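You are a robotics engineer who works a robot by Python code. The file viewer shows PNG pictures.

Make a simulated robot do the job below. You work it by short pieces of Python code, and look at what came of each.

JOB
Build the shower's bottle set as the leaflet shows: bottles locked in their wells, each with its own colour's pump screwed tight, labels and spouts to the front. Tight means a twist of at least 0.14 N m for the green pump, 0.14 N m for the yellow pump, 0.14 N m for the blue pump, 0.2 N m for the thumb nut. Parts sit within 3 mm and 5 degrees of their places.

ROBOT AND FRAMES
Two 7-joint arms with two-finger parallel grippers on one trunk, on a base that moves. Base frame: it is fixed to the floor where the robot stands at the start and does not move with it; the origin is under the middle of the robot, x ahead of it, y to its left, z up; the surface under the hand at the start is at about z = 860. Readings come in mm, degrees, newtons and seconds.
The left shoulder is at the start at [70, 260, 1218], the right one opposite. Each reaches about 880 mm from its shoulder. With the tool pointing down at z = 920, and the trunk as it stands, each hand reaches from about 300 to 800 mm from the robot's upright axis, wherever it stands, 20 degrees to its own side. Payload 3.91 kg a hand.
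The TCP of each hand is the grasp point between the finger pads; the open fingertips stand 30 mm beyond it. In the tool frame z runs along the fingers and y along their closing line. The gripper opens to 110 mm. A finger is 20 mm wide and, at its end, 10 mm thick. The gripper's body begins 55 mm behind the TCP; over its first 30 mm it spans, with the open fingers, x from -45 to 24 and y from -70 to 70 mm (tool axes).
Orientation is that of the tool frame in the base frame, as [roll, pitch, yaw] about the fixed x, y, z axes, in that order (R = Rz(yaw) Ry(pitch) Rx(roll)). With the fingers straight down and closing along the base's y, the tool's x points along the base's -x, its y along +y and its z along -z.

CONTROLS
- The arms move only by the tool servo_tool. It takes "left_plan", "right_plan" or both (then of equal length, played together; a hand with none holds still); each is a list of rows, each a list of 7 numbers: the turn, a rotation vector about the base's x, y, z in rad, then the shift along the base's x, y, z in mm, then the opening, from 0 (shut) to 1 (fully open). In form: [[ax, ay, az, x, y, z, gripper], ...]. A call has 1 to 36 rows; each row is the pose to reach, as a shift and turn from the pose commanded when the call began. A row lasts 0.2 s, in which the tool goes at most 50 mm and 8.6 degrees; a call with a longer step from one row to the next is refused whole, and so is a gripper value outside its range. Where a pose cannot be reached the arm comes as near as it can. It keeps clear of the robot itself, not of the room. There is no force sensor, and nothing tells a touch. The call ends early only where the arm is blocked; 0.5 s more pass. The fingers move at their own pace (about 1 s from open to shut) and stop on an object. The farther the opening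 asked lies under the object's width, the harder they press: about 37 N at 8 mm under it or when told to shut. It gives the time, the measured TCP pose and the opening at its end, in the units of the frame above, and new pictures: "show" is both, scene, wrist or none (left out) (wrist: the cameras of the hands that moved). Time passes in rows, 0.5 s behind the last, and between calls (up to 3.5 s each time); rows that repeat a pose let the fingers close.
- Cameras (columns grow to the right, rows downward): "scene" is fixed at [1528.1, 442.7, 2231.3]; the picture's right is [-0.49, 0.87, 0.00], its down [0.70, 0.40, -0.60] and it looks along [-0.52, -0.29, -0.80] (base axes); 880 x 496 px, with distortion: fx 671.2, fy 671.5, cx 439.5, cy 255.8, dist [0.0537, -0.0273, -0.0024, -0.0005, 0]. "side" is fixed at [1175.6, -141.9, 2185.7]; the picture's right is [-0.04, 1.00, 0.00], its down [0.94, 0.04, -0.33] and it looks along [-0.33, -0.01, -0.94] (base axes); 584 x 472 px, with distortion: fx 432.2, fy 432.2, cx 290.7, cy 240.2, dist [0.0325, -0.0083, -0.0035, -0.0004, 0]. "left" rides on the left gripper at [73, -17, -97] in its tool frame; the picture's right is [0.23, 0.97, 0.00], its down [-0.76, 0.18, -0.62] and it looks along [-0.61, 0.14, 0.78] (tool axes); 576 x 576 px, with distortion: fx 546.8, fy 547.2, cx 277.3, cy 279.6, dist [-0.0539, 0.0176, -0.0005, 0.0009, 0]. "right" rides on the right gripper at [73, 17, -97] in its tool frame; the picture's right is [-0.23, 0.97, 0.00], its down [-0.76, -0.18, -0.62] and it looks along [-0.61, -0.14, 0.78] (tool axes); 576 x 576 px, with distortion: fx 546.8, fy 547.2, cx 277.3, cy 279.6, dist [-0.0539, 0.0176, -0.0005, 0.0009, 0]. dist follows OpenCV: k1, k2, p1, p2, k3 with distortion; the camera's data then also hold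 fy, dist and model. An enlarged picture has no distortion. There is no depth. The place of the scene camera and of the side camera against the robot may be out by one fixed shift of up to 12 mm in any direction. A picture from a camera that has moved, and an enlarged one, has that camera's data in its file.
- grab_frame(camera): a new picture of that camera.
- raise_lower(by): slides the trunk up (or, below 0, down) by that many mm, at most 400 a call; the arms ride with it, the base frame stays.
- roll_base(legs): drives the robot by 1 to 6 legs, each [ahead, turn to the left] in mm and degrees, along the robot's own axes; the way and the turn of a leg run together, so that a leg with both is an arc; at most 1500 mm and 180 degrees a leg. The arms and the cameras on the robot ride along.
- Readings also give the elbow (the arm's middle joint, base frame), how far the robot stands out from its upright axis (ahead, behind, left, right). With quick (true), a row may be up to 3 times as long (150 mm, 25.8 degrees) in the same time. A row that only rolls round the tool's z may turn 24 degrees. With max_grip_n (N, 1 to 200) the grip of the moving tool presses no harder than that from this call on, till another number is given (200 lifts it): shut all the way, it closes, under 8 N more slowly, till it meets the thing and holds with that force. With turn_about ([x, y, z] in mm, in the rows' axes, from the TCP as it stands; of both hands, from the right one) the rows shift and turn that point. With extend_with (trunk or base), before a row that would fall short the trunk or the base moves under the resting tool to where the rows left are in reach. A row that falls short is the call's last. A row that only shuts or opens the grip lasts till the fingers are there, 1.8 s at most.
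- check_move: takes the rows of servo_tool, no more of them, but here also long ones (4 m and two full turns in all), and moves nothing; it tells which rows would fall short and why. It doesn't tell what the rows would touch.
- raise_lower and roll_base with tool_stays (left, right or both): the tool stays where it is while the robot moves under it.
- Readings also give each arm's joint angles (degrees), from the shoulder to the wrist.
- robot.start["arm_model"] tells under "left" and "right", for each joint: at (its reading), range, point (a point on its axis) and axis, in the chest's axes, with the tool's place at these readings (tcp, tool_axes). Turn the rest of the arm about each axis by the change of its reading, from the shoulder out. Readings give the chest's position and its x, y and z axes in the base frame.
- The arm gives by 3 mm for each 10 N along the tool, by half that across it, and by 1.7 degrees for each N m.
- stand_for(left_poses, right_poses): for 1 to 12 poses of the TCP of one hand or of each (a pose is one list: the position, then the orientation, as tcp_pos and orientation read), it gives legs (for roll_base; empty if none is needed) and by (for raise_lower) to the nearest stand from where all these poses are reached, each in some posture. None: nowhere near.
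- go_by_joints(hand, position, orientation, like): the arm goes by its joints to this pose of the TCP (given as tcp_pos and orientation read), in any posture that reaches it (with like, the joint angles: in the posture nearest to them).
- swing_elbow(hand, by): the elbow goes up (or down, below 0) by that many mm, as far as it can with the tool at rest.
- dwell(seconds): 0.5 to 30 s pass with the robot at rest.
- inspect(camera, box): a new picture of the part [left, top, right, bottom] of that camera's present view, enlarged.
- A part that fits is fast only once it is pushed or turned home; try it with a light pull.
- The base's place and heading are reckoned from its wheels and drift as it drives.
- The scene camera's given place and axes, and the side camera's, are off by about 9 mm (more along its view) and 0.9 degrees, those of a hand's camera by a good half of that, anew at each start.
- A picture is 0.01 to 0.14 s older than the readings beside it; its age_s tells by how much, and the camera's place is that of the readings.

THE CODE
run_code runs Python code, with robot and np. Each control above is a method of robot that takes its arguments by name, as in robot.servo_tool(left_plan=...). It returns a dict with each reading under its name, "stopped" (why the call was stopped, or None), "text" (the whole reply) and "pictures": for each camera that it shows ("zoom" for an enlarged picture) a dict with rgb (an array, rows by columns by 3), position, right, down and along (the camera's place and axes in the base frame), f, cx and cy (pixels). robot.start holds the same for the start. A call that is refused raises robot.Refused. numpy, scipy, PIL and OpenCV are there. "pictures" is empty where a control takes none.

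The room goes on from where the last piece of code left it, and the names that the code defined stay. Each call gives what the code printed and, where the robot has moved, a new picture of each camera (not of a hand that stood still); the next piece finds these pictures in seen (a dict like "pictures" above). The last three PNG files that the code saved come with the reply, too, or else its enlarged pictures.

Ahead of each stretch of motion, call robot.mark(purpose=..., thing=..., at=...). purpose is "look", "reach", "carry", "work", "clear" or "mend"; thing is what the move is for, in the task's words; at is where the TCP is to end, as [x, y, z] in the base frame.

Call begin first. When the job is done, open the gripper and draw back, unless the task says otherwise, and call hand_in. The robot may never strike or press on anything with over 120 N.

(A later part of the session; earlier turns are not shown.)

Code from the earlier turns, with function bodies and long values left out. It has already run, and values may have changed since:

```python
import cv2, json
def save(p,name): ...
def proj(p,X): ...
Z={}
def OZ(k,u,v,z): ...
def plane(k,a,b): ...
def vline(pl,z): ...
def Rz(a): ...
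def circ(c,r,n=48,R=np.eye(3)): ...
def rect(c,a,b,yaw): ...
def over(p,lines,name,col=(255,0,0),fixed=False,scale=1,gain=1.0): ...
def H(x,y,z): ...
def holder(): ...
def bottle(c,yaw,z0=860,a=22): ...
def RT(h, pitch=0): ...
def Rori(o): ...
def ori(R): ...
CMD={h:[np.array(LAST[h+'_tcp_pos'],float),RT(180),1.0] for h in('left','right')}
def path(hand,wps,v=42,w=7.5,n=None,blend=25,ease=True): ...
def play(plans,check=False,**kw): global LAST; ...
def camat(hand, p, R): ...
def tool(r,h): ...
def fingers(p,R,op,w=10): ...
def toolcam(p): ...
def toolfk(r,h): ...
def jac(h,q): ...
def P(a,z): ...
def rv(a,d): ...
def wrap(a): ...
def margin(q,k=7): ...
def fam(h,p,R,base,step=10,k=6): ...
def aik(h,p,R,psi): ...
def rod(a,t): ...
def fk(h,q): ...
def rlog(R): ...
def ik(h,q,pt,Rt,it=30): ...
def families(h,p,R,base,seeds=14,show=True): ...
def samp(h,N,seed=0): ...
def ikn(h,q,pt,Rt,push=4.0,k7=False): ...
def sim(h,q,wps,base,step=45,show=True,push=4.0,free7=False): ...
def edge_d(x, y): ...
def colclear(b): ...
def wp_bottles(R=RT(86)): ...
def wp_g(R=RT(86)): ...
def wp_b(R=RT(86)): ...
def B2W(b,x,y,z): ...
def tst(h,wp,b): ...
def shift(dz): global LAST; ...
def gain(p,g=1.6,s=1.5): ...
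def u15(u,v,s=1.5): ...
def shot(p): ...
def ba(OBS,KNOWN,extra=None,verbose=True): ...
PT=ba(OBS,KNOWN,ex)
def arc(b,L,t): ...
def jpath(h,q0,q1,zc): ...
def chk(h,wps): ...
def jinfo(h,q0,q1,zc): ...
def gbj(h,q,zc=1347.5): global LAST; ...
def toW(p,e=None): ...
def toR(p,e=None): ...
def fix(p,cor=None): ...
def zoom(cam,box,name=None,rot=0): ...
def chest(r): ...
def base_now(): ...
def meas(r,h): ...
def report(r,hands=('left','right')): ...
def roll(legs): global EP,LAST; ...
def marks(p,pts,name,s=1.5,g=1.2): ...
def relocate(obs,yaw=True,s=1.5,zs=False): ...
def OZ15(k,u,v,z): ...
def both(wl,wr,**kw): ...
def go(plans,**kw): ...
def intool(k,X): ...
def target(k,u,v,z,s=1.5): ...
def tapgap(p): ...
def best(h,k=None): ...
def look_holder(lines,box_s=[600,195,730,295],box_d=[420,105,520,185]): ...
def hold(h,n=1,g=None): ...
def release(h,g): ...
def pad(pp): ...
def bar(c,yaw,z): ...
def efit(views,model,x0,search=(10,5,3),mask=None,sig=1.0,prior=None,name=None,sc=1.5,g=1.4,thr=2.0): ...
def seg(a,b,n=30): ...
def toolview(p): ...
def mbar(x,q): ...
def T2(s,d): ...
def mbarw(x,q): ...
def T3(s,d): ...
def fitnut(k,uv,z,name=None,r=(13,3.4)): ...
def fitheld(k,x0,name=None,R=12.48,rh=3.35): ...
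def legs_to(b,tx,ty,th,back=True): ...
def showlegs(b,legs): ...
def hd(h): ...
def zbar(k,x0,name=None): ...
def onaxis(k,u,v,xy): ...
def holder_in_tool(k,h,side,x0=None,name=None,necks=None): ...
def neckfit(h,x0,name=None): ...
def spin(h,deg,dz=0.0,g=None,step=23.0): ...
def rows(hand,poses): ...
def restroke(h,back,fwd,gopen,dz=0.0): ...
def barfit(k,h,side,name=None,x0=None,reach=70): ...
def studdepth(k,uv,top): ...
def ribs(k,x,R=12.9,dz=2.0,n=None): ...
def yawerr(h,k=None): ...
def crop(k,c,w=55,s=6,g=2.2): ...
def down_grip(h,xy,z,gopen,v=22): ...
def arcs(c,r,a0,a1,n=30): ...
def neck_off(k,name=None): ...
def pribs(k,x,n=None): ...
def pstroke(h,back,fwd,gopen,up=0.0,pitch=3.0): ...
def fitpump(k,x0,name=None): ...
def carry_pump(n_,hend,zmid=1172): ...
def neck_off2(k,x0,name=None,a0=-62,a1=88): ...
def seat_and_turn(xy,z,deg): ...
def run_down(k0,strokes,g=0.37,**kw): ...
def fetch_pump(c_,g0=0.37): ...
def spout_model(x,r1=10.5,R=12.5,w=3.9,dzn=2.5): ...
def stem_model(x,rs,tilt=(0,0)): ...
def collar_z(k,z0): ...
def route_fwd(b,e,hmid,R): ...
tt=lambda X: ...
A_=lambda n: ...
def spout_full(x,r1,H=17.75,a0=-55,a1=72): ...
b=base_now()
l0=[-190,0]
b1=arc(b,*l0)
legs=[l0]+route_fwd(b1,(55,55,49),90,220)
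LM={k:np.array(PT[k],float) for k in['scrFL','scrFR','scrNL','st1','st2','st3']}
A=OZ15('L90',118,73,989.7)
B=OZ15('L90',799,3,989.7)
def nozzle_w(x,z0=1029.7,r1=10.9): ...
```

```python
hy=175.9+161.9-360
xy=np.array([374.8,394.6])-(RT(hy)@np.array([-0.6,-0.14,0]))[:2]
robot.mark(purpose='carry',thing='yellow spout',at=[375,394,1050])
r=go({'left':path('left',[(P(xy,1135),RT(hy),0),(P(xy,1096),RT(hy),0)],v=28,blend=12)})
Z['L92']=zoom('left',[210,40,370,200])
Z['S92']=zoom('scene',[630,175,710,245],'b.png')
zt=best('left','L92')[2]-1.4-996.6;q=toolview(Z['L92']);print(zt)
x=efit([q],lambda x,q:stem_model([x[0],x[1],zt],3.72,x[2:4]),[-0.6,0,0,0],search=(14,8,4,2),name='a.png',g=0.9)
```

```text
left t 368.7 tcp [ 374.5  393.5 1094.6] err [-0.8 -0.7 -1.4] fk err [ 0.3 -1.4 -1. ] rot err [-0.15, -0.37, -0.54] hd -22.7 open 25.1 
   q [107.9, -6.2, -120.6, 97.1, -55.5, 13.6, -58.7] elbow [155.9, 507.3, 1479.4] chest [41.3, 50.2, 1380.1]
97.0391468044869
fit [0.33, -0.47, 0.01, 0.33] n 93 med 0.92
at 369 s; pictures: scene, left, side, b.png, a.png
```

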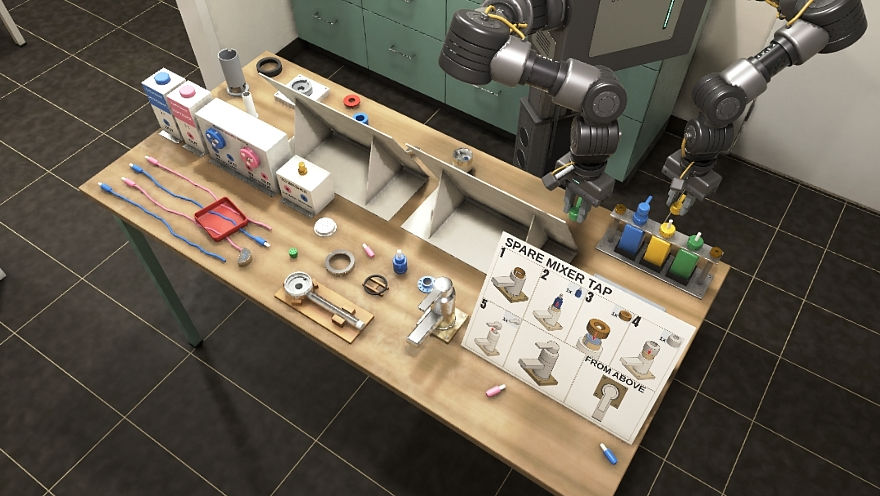

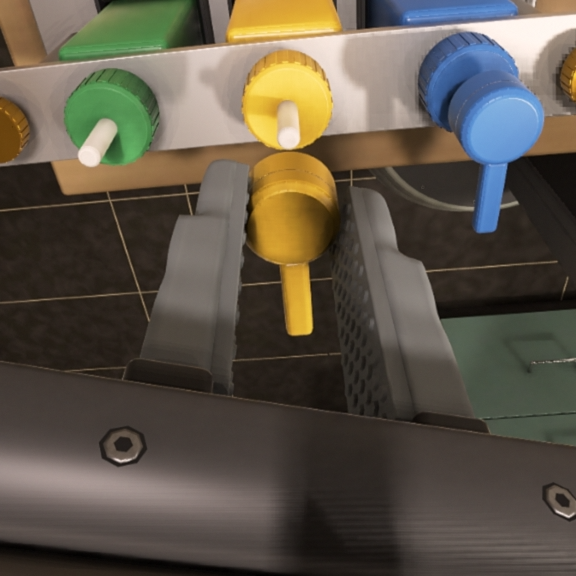

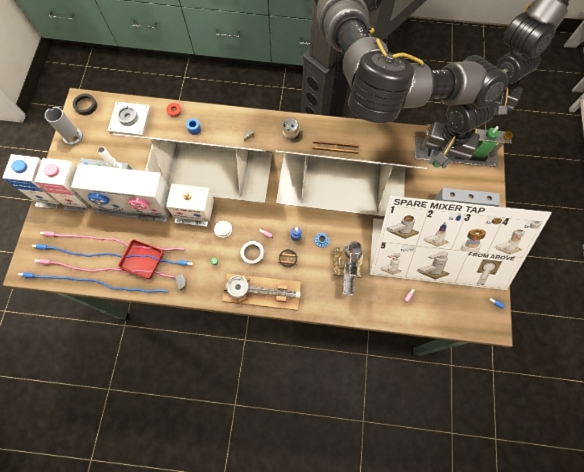

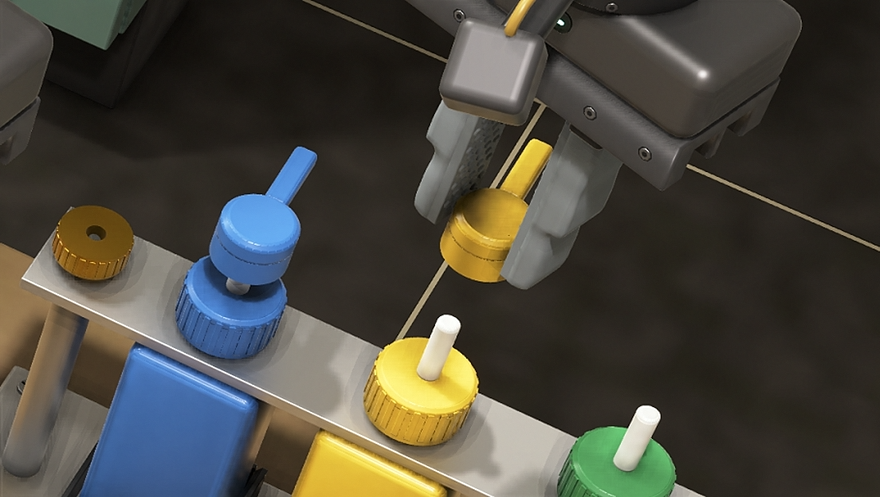

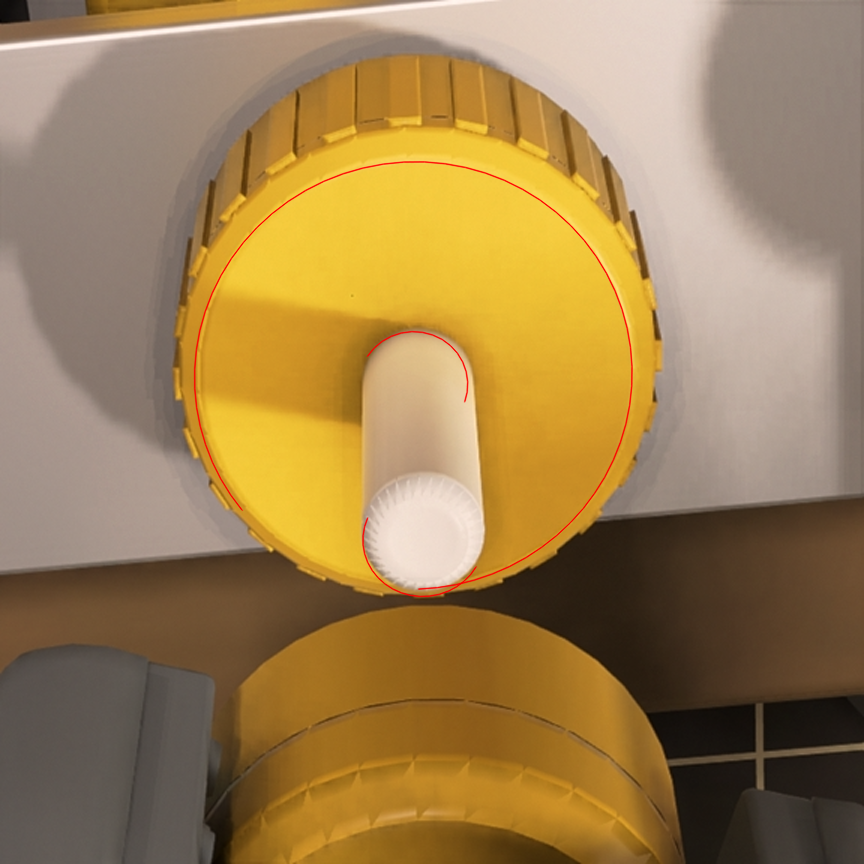

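```python
def stem_model2(x,a):
    c=np.array(x[:3]);t=c+[x[3],x[4],-26.1]
    return [arcs(c,14.9,a-150,a+150,60),arcs(c,3.72,a-80,a+80,16),arcs(t+[0,0,1.2],3.72,a+95,a+265,20)]
x=efit([q],lambda x,q:stem_model2([x[0],x[1],zt,x[2],x[3]],-13),[0.6,-0.15,0.3,0],search=(4,3,2),name='a.png',g=0.9)
x_=efit([q],lambda x,q:stem_model2(x,-13),[x[0],x[1],zt,x[2],x[3]],search=(3,2))
xs=efit([q],lambda x,q:[arcs([x[0],x[1],37.5],12.93,-65,45,50)],[-0.6,-0.1],search=(4,2))
zT=best('left','L92')[2]-1.4
print('scene stem',OZ('S92',448.5,322.5,1022.7),'head',OZ('S92',491,214,zT-19.75),'blue head',OZ('S92',259,220,1029.5))
print('corr',(CMD['left'][1]@np.array([x[0]+x[2]-xs[0],x[1]+x[3]-xs[1],0]))[:2],best('left','L92')-CMD['left'][0])
```

```text
fit [0.73, -0.38, -0.02, 0.16] n 94 med 0.38
fit [0.87, -0.42, 96.64, 0.02, 0.14] n 94 med 0.24
fit [-0.55, -0.13] n 50 med 0.16
scene stem [ 377.7  394.  1022.7] head [ 376.1  392.9 1073.9] blue head [ 372.6  326.  1029.5]
corr [ 1.2 -0.4] [-0.7 -1.2 -1. ]
at 369 s; pictures: a.png
```

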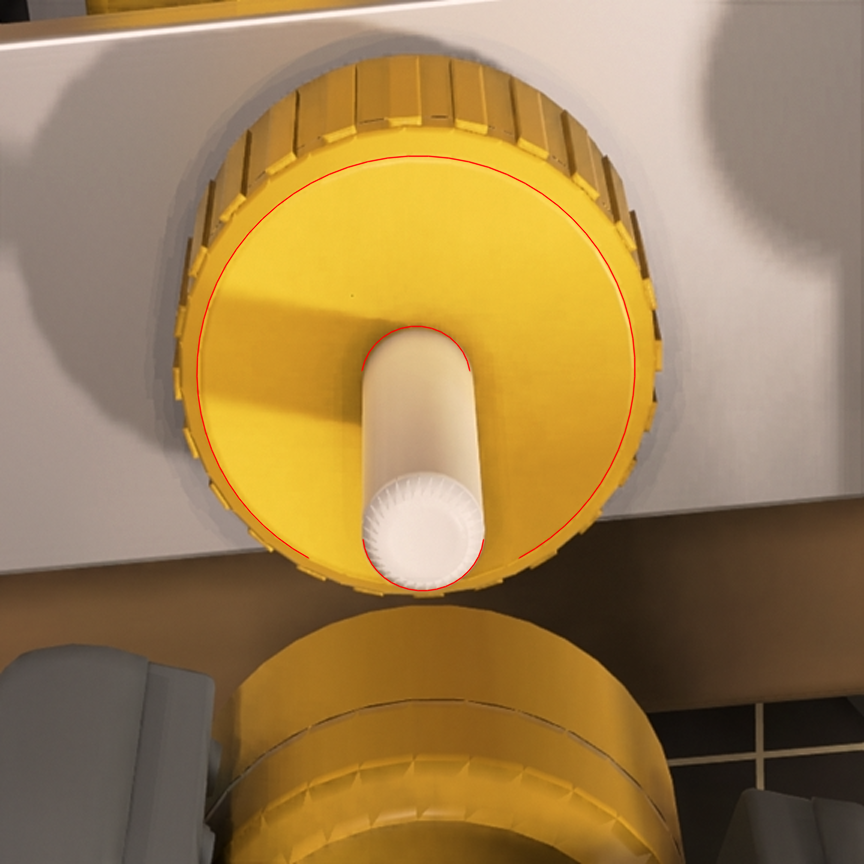

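```python
xy=CMD['left'][0][:2]+[1.2,-0.3]
r=go({'left':path('left',[(P(xy,1072),RT(hy+0.3),0),(P(xy,1057),RT(hy+0.3),0)],v=11,blend=5)})
ez=best('left')[2]-1057+1.0;print('held up by',ez)
if ez<4.0:
    robot.mark(purpose='work',thing='yellow spout',at=[376,394,1051])
    r=go({'left':path('left',[(P(xy,1043.5),None,0)],v=5)})
Z['L93']=zoom('left',[160,80,410,330],'a.png')
Z['S93']=zoom('scene',[630,175,710,245],'b.png')
q=toolview(Z['L93'])
xs=efit([q],lambda x,q:[arcs([-0.55,x[1],x[0]],12.93,-65,45,50)],[36.7,0],search=(6,4,2))
xc=efit([q],lambda x,q:[arcs([-0.55,x[1],x[0]],14.9,-65,45,50)],[best('left','L93')[2]-1.4-996.6,0],search=(6,4,2),name='c.png');print('gap',xc[0]-xs[0])
```

```text
left t 370.1 tcp [ 375.2  394.2 1058.3] err [-1.3  0.2  1.3] fk err [-0.5 -1.2  1. ] rot err [0.07, -0.35, -0.34] hd -22.2 open 25.1 
   q [103.5, -7.2, -122.9, 94.8, -54.3, 10.3, -59.5] elbow [164.2, 509.4, 1452.2] chest [40.8, 49.7, 1380.2]
held up by 2.1692503060007766
left t 371.4 tcp [ 375.2  393.8 1050.6] err [-1.3 -0.2  7.1] fk err [-1.  -0.6  7.3] rot err [0.26, -0.43, -0.24] hd -22.1 open 25.1 
   q [102.5, -7.6, -123.4, 94.0, -54.1, 9.6, -59.8] elbow [163.5, 506.3, 1444.1] chest [38.7, 50.1, 1380.6]
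fit [37.53, -0.17] n 50 med 0.18
fit [52.0, -0.45] n 50 med 0.47
gap 14.472909995397757
at 371 s; pictures: scene, left, side, a.png, b.png, c.png
```

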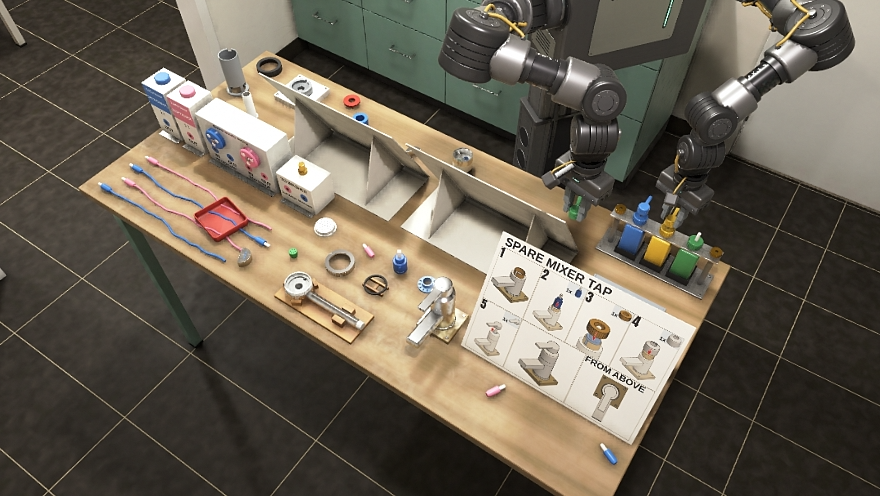

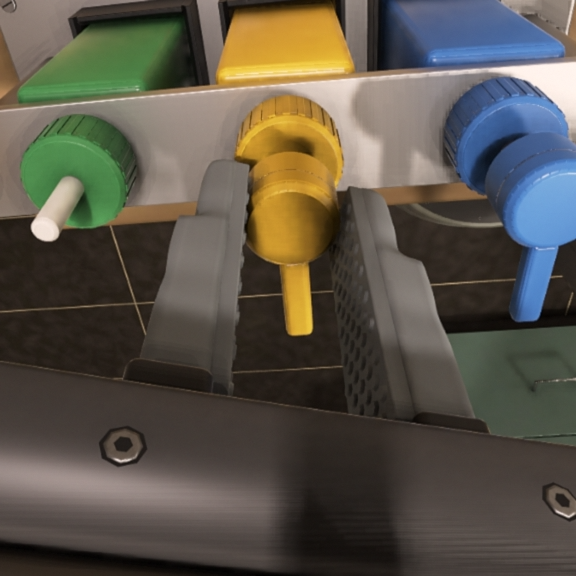

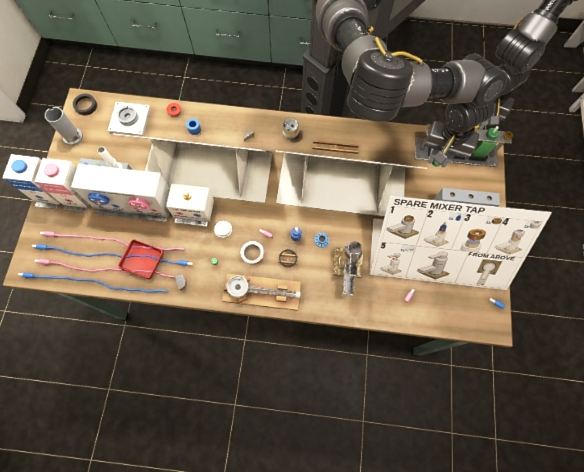

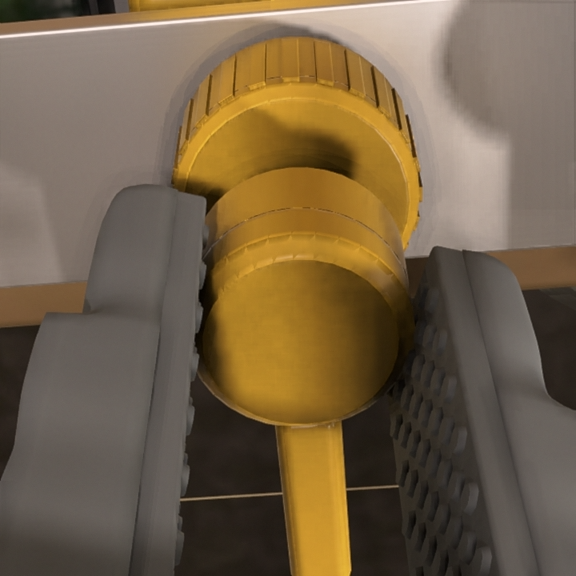

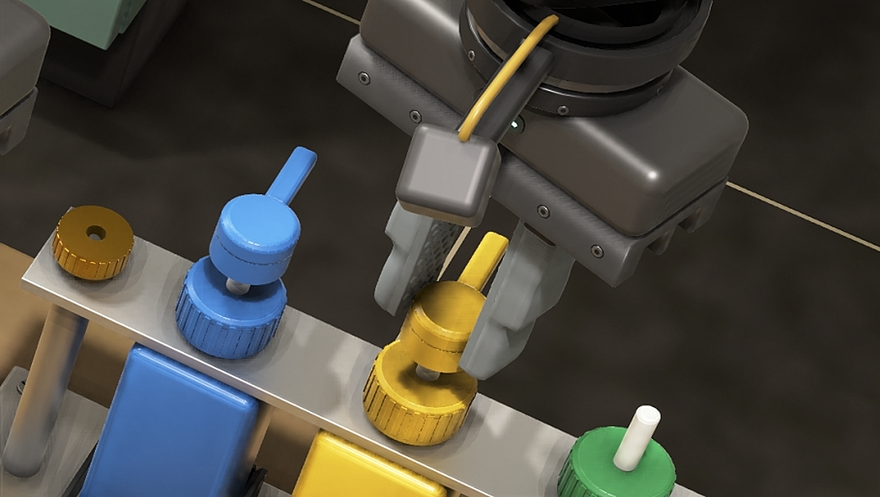

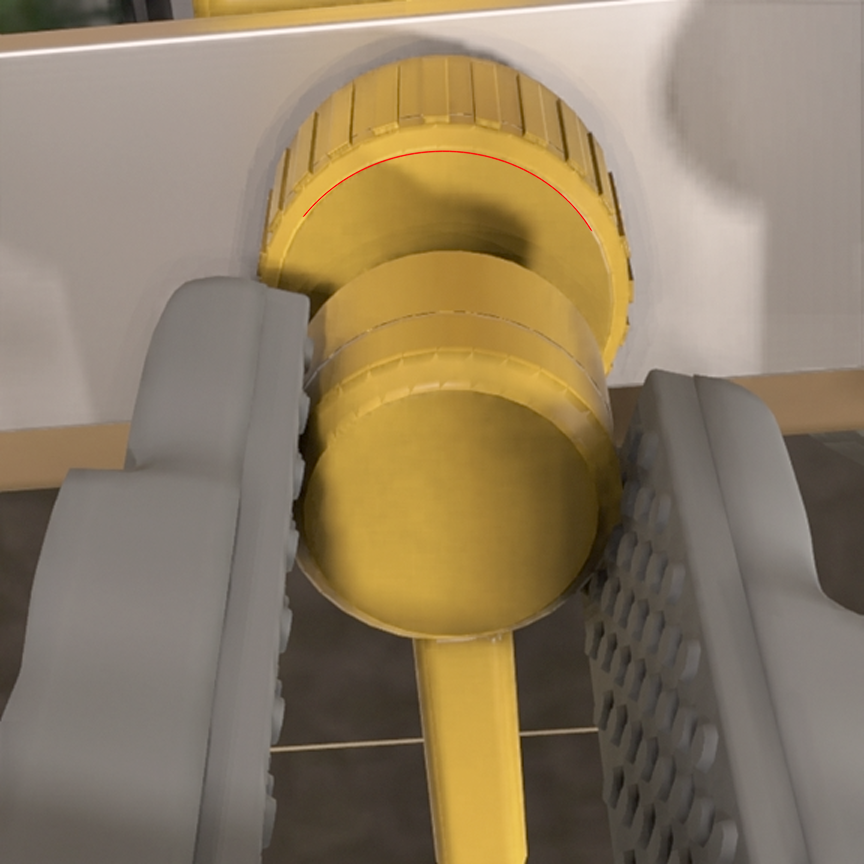

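```python
xy=CMD['left'][0][:2]+[-0.4,0]
r=go({'left':path('left',[(P(xy,1054.5),None,0)],v=6)})
Z['L94']=zoom('left',[160,80,410,330],'a.png');q=toolview(Z['L94'])
xs=efit([q],lambda x,q:[arcs([-0.55,x[1],x[0]],12.93,-65,45,50)],[37.5,0],search=(6,4,2))
xc=efit([q],lambda x,q:[arcs([-0.55,x[1],x[0]],14.9,-65,45,50)],[52.2,0],search=(6,4,2));print('gap',xc[0]-xs[0])
b=base_now();hg=175.9+155.05-360
Z['R94']=zoom('right',[160,110,410,360])
xg=efit([toolview(Z['R94'])],lambda x,q:spout_full([x[0],x[1],33.76,x[2]],x[3]),[-1.3,0,155,10.9],search=(5,3,2),name='b.png',g=1.2)
```

```text
left t 372.4 tcp [ 376.2  393.9 1051.2] err [ 0.1 -0.  -3.3] fk err [-0.9  0.6 -4.1] rot err [0.02, -0.22, -0.44] hd -22.3 open 25.1 
   q [102.8, -7.2, -123.1, 94.5, -54.3, 9.9, -59.7] elbow [164.0, 506.4, 1448.5] chest [40.9, 51.5, 1378.2]
fit [37.52, -0.17] n 50 med 0.17
fit [52.68, -0.46] n 50 med 0.42
gap 15.160711315486282
fit [-1.33, 0.01, 155.28, 10.92] n 144 med 0.34
at 372 s; pictures: scene, side, a.png, b.png
```

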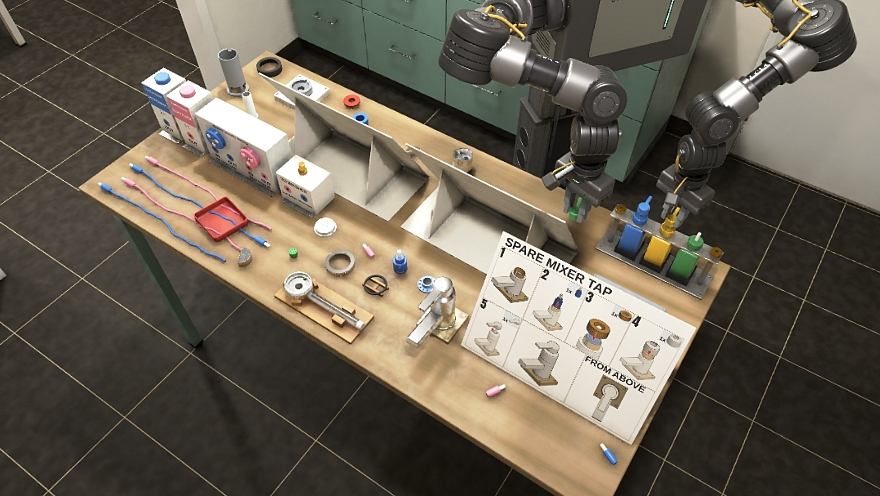

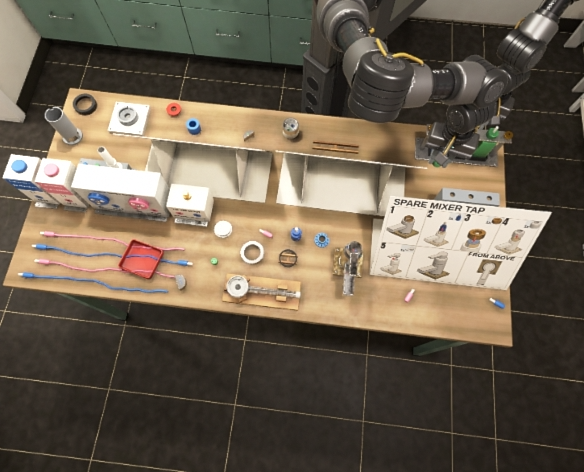

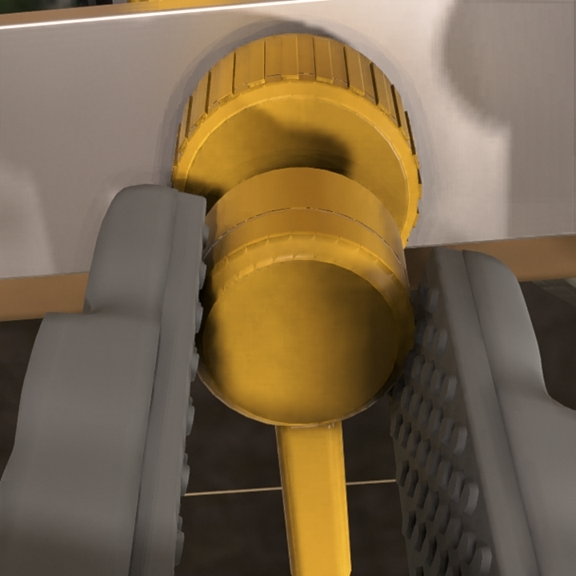

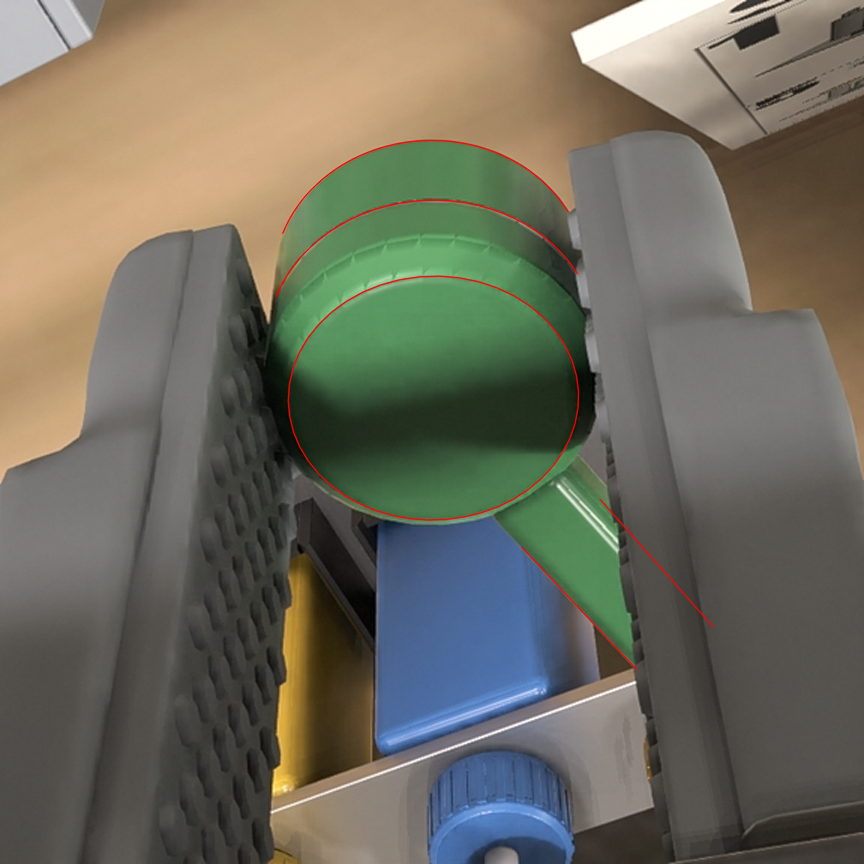

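```python
tG=np.array([379.9,462.5])-(RT(hg)@np.array([-1.33,0,0]))[:2]+[-0.3,0]
c=[CMD['left'][0].copy(),CMD['left'][1].copy(),CMD['left'][2]];pwl=B2W(b,420,320,1205)
rl=release('left',0.38)
pl=rl+path('left',[(P(c[0][:2],1105),RT(-21),0.4),(P(c[0][:2]*0.5+pwl[:2]*0.5,1180),RT(-5),0.5),(pwl,RT(15),0.6)],v=36,w=7.8,blend=20)
CMD['left']=c
pr=hold('right',4)+path('right',[(P((505,320),1180),RT(-22),0),(P(tG+[14,-14],1125),RT(hg),0),(P(tG,1093),RT(hg),0)],v=29,blend=20)
pp=pad({'left':pl,'right':pr})
for a,c_ in zip(pp['left'],pp['right']): print(np.round(a[0]),np.round(c_[0]),round(np.linalg.norm((a[0]-c_[0])[:2])),end=' | ')
robot.mark(purpose='carry',thing='green spout',at=[381,462,1046])
r=go(pp)
Z['R95']=zoom('right',[200,40,360,200])
Z['S95']=zoom('scene',[650,185,730,255],'b.png')
zt=best('right','R95')[2]-997.2;q=toolview(Z['R95']);print(zt)
x=efit([q],lambda x,q:stem_model2([x[0],x[1],zt,x[2],x[3]],13),[-1.3,0,0,0],search=(14,8,4,2),name='a.png',g=0.9)
```

```text
[ 376.  394. 1054.] [ 592.  221. 1189.] 277 | [ 376.  394. 1066.] [ 592.  221. 1189.] 277 | [ 374.  395. 1097.] [ 592.  221. 1189.] 279 | [ 354.  408. 1117.] [ 592.  221. 1189.] 303 | [ 327.  426. 1131.] [ 586.  228. 1189.] 326 | [ 300.  444. 1145.] [ 569.  247. 1187.] 333 | [ 273.  461. 1160.] [ 551.  268. 1185.] 339 | [ 246.  479. 1174.] [ 533.  289. 1183.] 344 | [ 218.  498. 1183.] [ 514.  309. 1181.] 351 | [ 189.  517. 1188.] [ 497.  330. 1176.] 360 | [ 160.  536. 1193.] [ 479.  350. 1167.] 370 | [ 131.  555. 1199.] [ 462.  370. 1159.] 380 | [ 104.  573. 1203.] [ 445.  390. 1150.] 387 | [  94.  579. 1205.] [ 427.  410. 1141.] 374 | [  94.  579. 1205.] [ 410.  430. 1133.] 349 | [  94.  579. 1205.] [ 395.  447. 1120.] 328 | [  94.  579. 1205.] [ 384.  458. 1101.] 314 | [  94.  579. 1205.] [ 381.  462.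 1093.] 310 | left t 376.9 tcp [  93.4  580.  1204.6] err [-0.8  0.9 -0.4] fk err [-1.5 -1.1 -0.7] rot err [-0.02, -0.32, -0.44] hd 14.6 open 65.4 
   q [129.5, 46.1, -127.3, 129.1, -67.8, 16.0, -46.8] elbow [-178.9, 606.3, 1541.9] chest [40.4, 50.5, 1379.6]
right t 376.9 tcp [ 379.6  461.6 1093.3] err [-1.2 -0.2  0.3] fk err [-1.6 -1.2 -0.7] rot err [0.08, -0.27, -0.09] hd -29.1 open 25.0 
   q [101.2, -7.8, -114.6, 79.3, -66.3, 15.5, 75.8] elbow [452.3, 283.5, 1442.8] chest [40.4, 50.5, 1379.6]
95.71588522728052
fit [0.51, -0.22, 0.26, 0.01] n 96 med 0.75
at 377 s; pictures: scene, right, left, side, b.png, a.png
```

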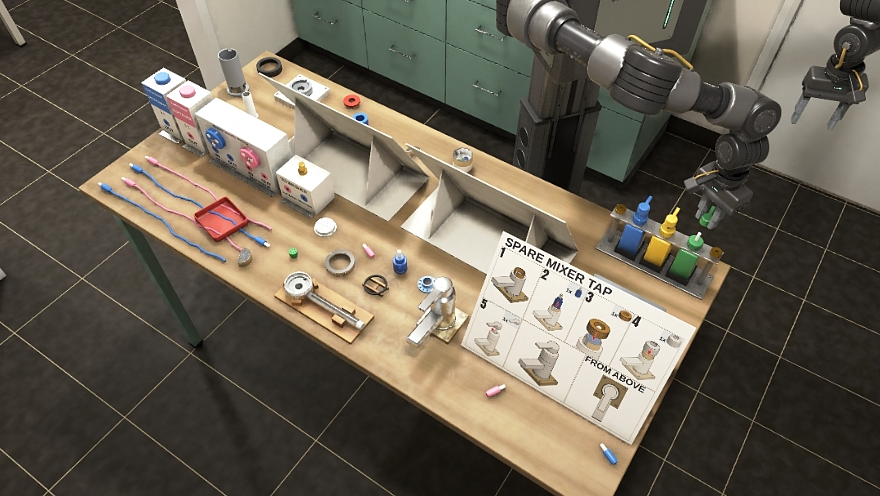

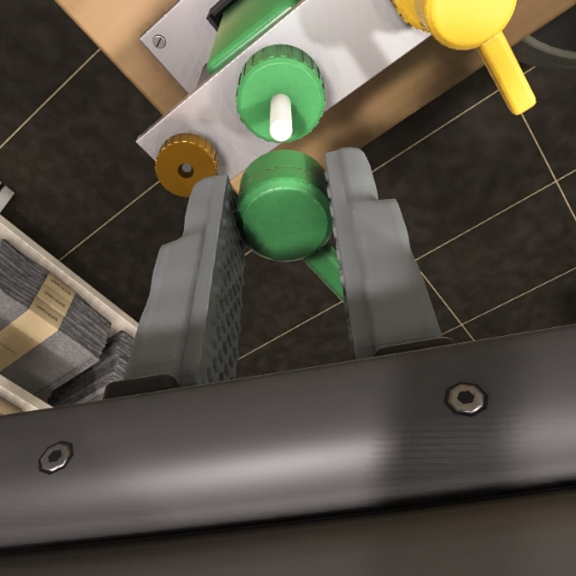

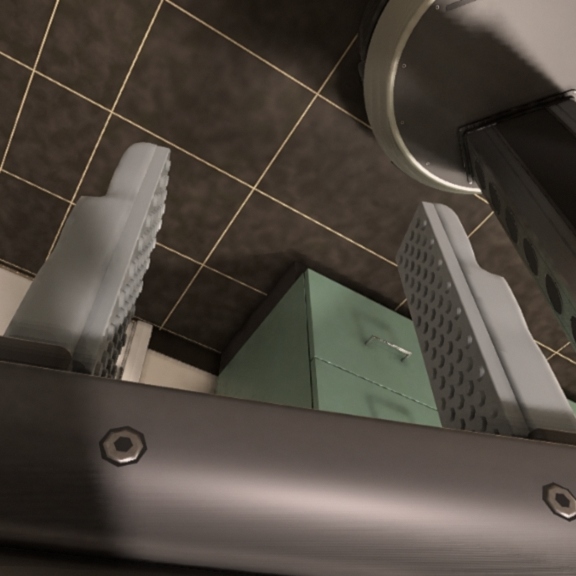

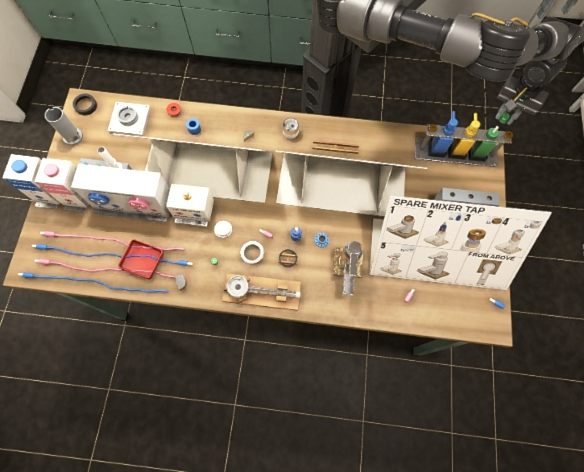

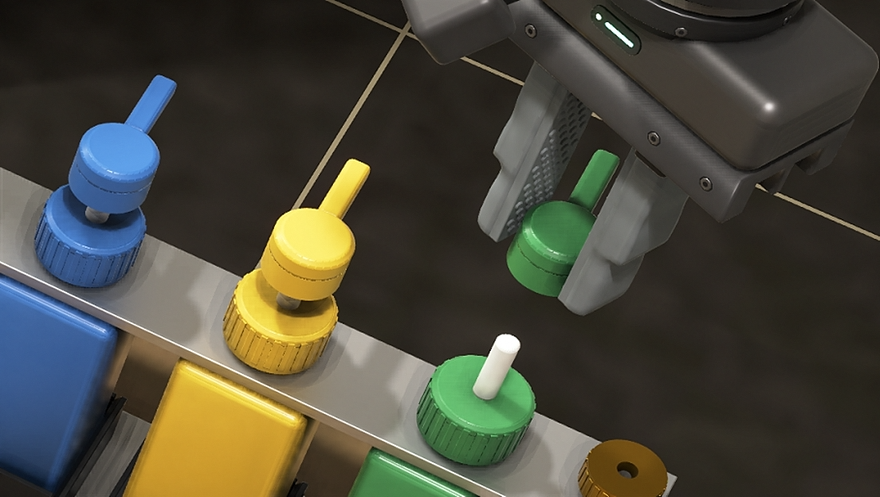

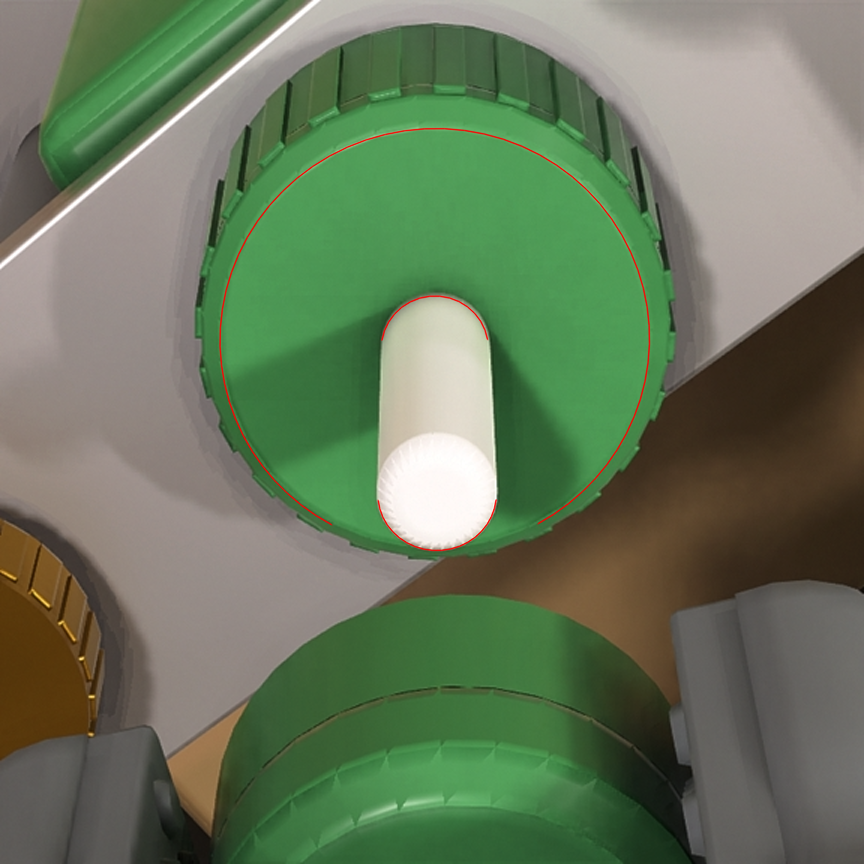

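```python
zT=best('right','R95')[2]-0.7
print('scene stem',OZ('S95',506.5,343,1022.7),'head',OZ('S95',559,228,zT-16.0))
x_=efit([q],lambda x,q:stem_model2(x,13),[x[0],x[1],zt,x[2],x[3]],search=(3,2))
print('corr',(CMD['right'][1]@np.array([x[0]+x[2]+1.33,x[1]+x[3],0]))[:2],best('right','R95')-CMD['right'][0])
```

```text
scene stem [ 383.2  461.4 1022.7] head [ 380.4  460.5 1076.2]
fit [1.03, -0.09, 94.66, 0.22, -0.01] n 96 med 0.35
corr [ 1.9 -0.8] [-1.2 -0.7 -0.1]
at 377 s; pictures: none, as the robot has not moved
```

```python
xy=CMD['right'][0][:2]+[1.6,-0.9]
r=go({'right':path('right',[(P(xy,1067),None,0),(P(xy,1052),None,0)],v=11,blend=5)})
ez=best('right')[2]-1052;print('held up by',ez)
def gap_r(k,zh,zc,x0=-1.33):
    q=toolview(Z[k])
    xs=efit([q],lambda x,q:[arcs([x0,x[1],x[0]],12.93,-55,72,50)],[zh,0],search=(6,4,2))
    xc=efit([q],lambda x,q:[arcs([x0,x[1],x[0]],14.9,-50,70,50)],[zc,0],search=(6,4,2),name='c.png');print('gap',xc[0]-xs[0])
if ez<4.0:
    robot.mark(purpose='work',thing='green spout',at=[382,461,1046])
    r=go({'right':path('right',[(P(xy,1038),None,0)],v=5)})
    Z['R96']=zoom('right',[160,80,410,330]);gap_r('R96',33.2,best('right','R96')[2]-997.2)
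    r=go({'right':path('right',[(P(xy,1048.8),None,0)],v=6)})
Z['R97']=zoom('right',[160,80,410,330]);gap_r('R97',33.2,48.3)
Z['S97']=zoom('scene',[650,185,730,255],'b.png')
```

```text
right t 378.6 tcp [ 379.7  461.3 1052.5] err [-2.6  0.4  0.5] fk err [-2.4  0.1  1.6] rot err [0.12, -0.41, -0.09] hd -29.1 open 25.0 
   q [96.7, -8.8, -117.8, 76.9, -63.3, 12.5, 74.9] elbow [449.7, 287.6, 1416.7] chest [40.4, 51.1, 1385.7]
held up by 1.065084855241821
right t 379.8 tcp [ 380.6  461.6 1045.8] err [-1.8  0.6  7.8] fk err [-1.6  0.1  8.7] rot err [0.56, -0.43, -0.19] hd -29.2 open 25.0 
   q [95.7, -8.9, -118.3, 75.9, -62.8, 11.9, 74.4] elbow [450.5, 289.4, 1404.2] chest [39.0, 49.1, 1386.5]
fit [33.84, 0.05] n 50 med 0.13
fit [48.77, 0.16] n 50 med 0.27
gap 14.930557493478794
right t 380.8 tcp [ 381.5  460.9 1046.7] err [-0.8 -0.  -2.1] fk err [-2.2 -0.6 -1.7] rot err [-0.01, -0.22, -0.09] hd -29.1 open 25.0 
   q [96.0, -8.7, -117.8, 76.8, -63.2, 11.9, 74.6] elbow [448.9, 286.3, 1411.4] chest [41.2, 51.7, 1385.0]
fit [33.84, 0.05] n 50 med 0.09
fit [48.95, -0.04] n 50 med 0.25
gap 15.109082960338213
at 381 s; pictures: scene, right, side, c.png, b.png
```

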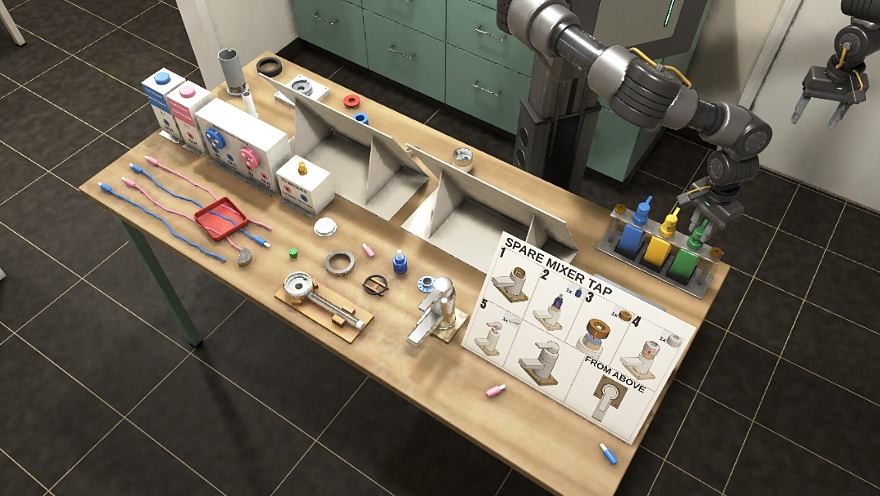

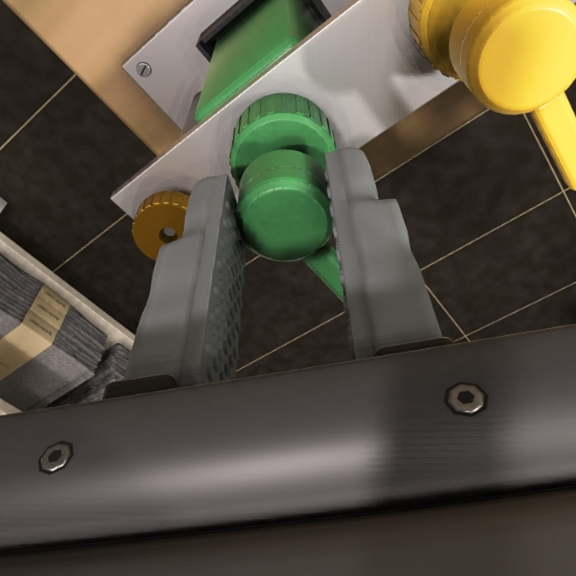

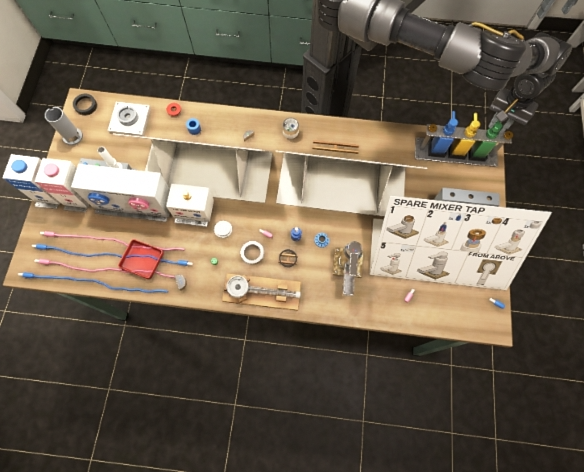

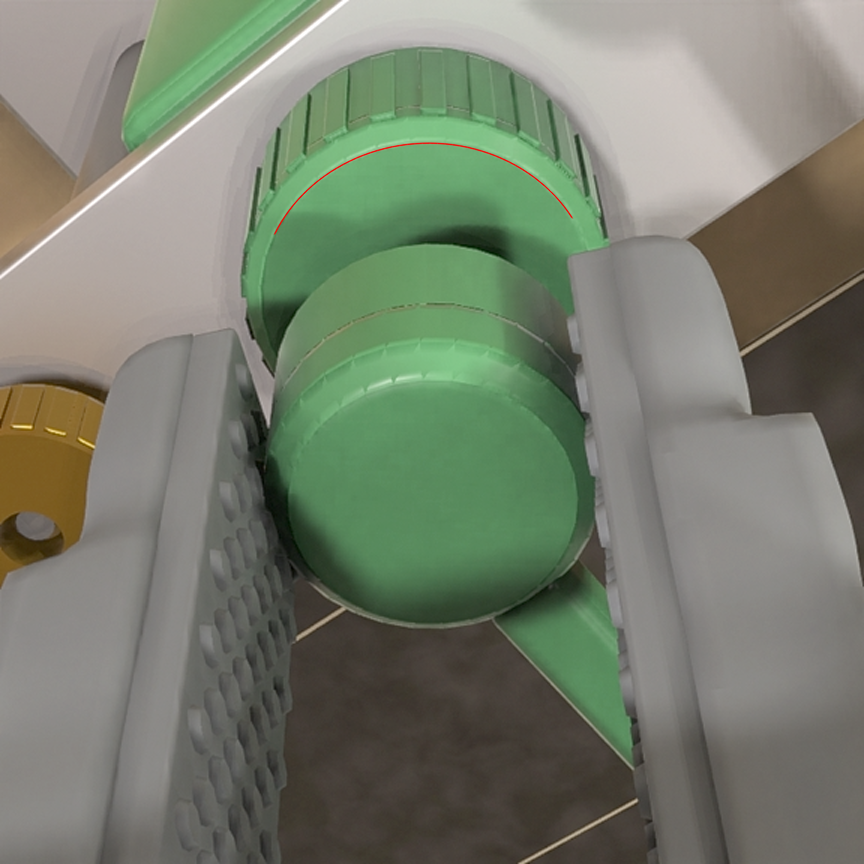

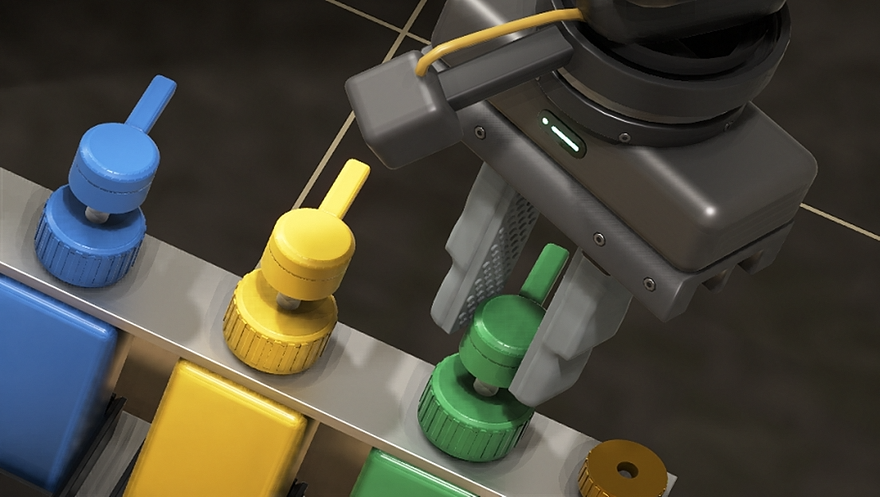

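```python
c=[CMD['right'][0].copy(),CMD['right'][1].copy(),CMD['right'][2]]
rl=release('right',0.38)
pr=rl+path('right',[(P(c[0][:2],1100),RT(hg),0.4),(P((440,395),1225),RT(-17),1.0)],v=30,blend=18)
CMD['right']=c
robot.mark(purpose='clear',thing='green spout',at=[440,395,1225])
r=go({'right':pr})
Z['R98']=zoom('right',[0,0,576,576],'a.png')
Z['S98']=zoom('scene',[585,180,745,310],'b.png')
Z['D98']=zoom('side',[405,95,525,180],'c.png')
```

```text
right t 383.7 tcp [ 437.6  395.5 1225.3] err [-2.4  0.5  0.3] fk err [-1.1  0.7  0.9] rot err [0.15, 0.16, 0.06] hd -16.9 open 110.0 
   q [116.3, 7.1, -110.2, 96.8, -70.0, 23.9, 65.0] elbow [517.3, 203.7, 1546.4] chest [41.3, 51.6, 1387.5]
at 384 s; pictures: scene, right, side, a.png, b.png, c.png
```

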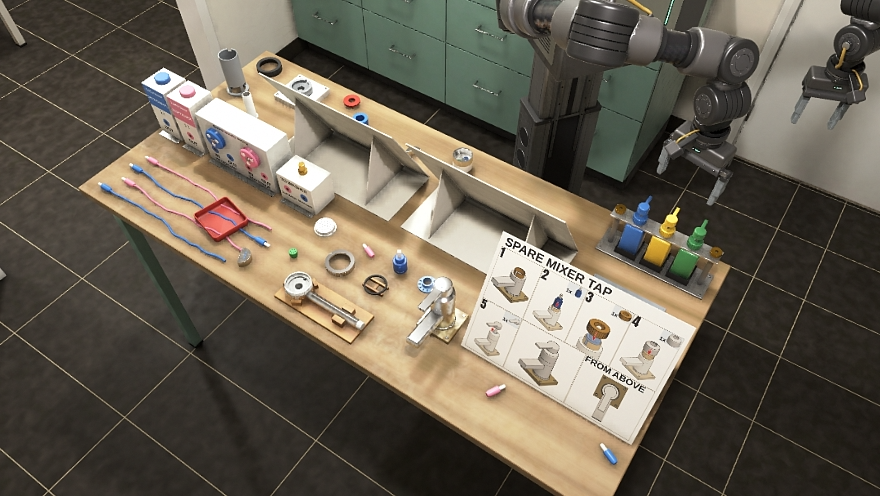

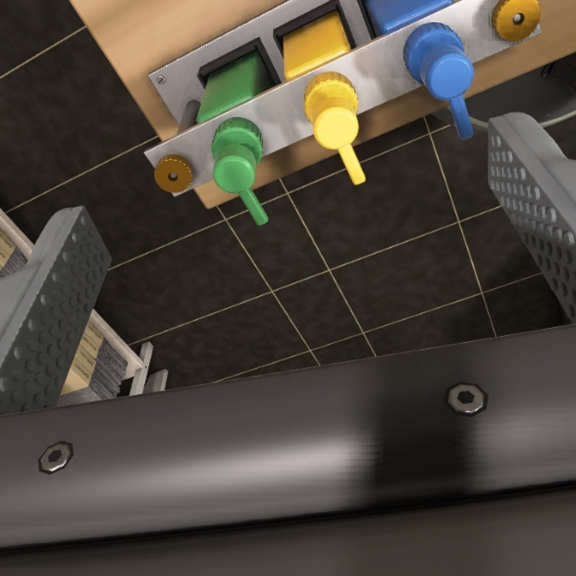

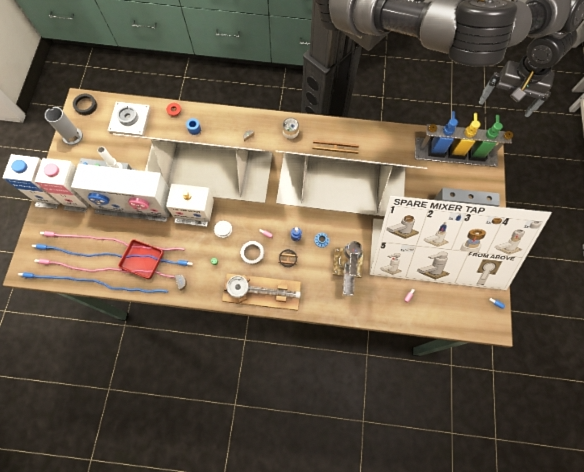

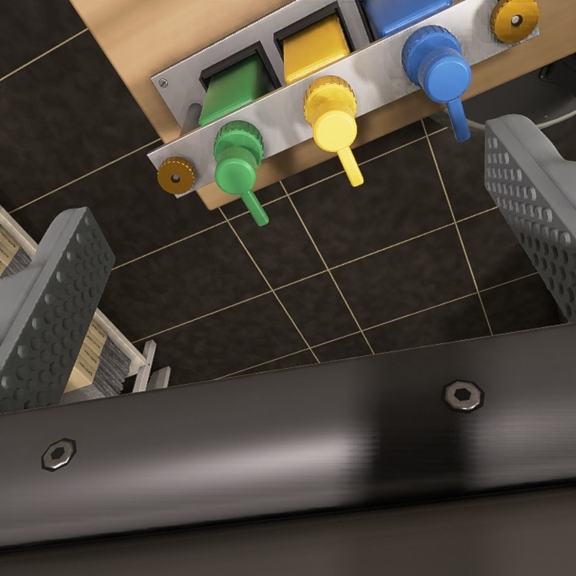

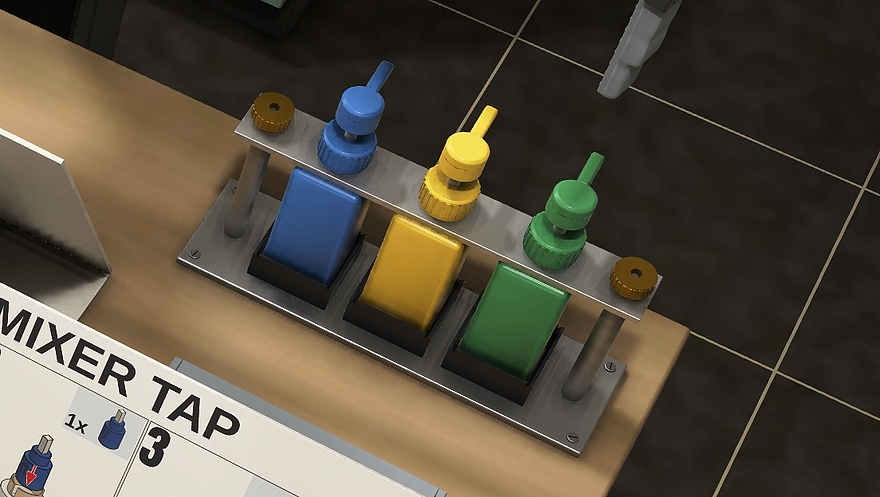

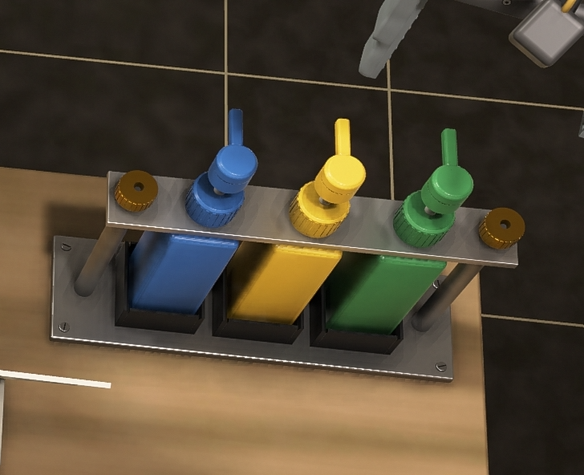

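```python
A=OZ('R98',176,178,989.7);B=OZ('R98',516,20,989.7);nb=np.degrees(np.arctan2(*(A-B)[1::-1]))+90;print('nuts',A,B,'front',nb)
ims=[]
for nm,box,c0 in[('green',[185,115,305,235],(236,175)),('yellow',[280,75,400,195],(334,132)),('blue',[395,25,515,145],(447,77))]:
    p=zoom('right',box);c_=OZ('R98',*c0,1029.7)
    x=efit([p],lambda x,q:nozzle_w([x[0],x[1],x[2],3.5,x[3]],r1=x[4]),[c_[0],c_[1],176,4.0,10.9],search=(12,6,3,2));print(nm,'rel',round(x[2]-nb,1))
    im=p['rgb'].copy()
    for L in nozzle_w([x[0],x[1],x[2],3.5,x[3]],r1=x[4]): cv2.polylines(im,[np.round(proj(fix(p),L)).astype(np.int32)],False,(255,0,0),1)
    ims.append(im)
save(np.hstack(ims),'a.png')
Z['D99']=zoom('side',[420,130,510,175],'b.png')
Z['R99']=zoom('right',[170,0,370,200],'c.png')
```

```text
nuts [385.4 511.9 989.7] [367.6 277.9 989.7] front 175.65857199295164
fit [382.24, 461.87, 175.22, 4.46, 11.91] n 85 med 0.52
green rel -0.4
fit [376.34, 395.38, 175.85, 4.13, 11.31] n 88 med 0.15
yellow rel 0.2
fit [373.15, 327.85, 175.43, 4.14, 12.17] n 87 med 0.49
blue rel -0.2
at 384 s; pictures: a.png, b.png, c.png
```

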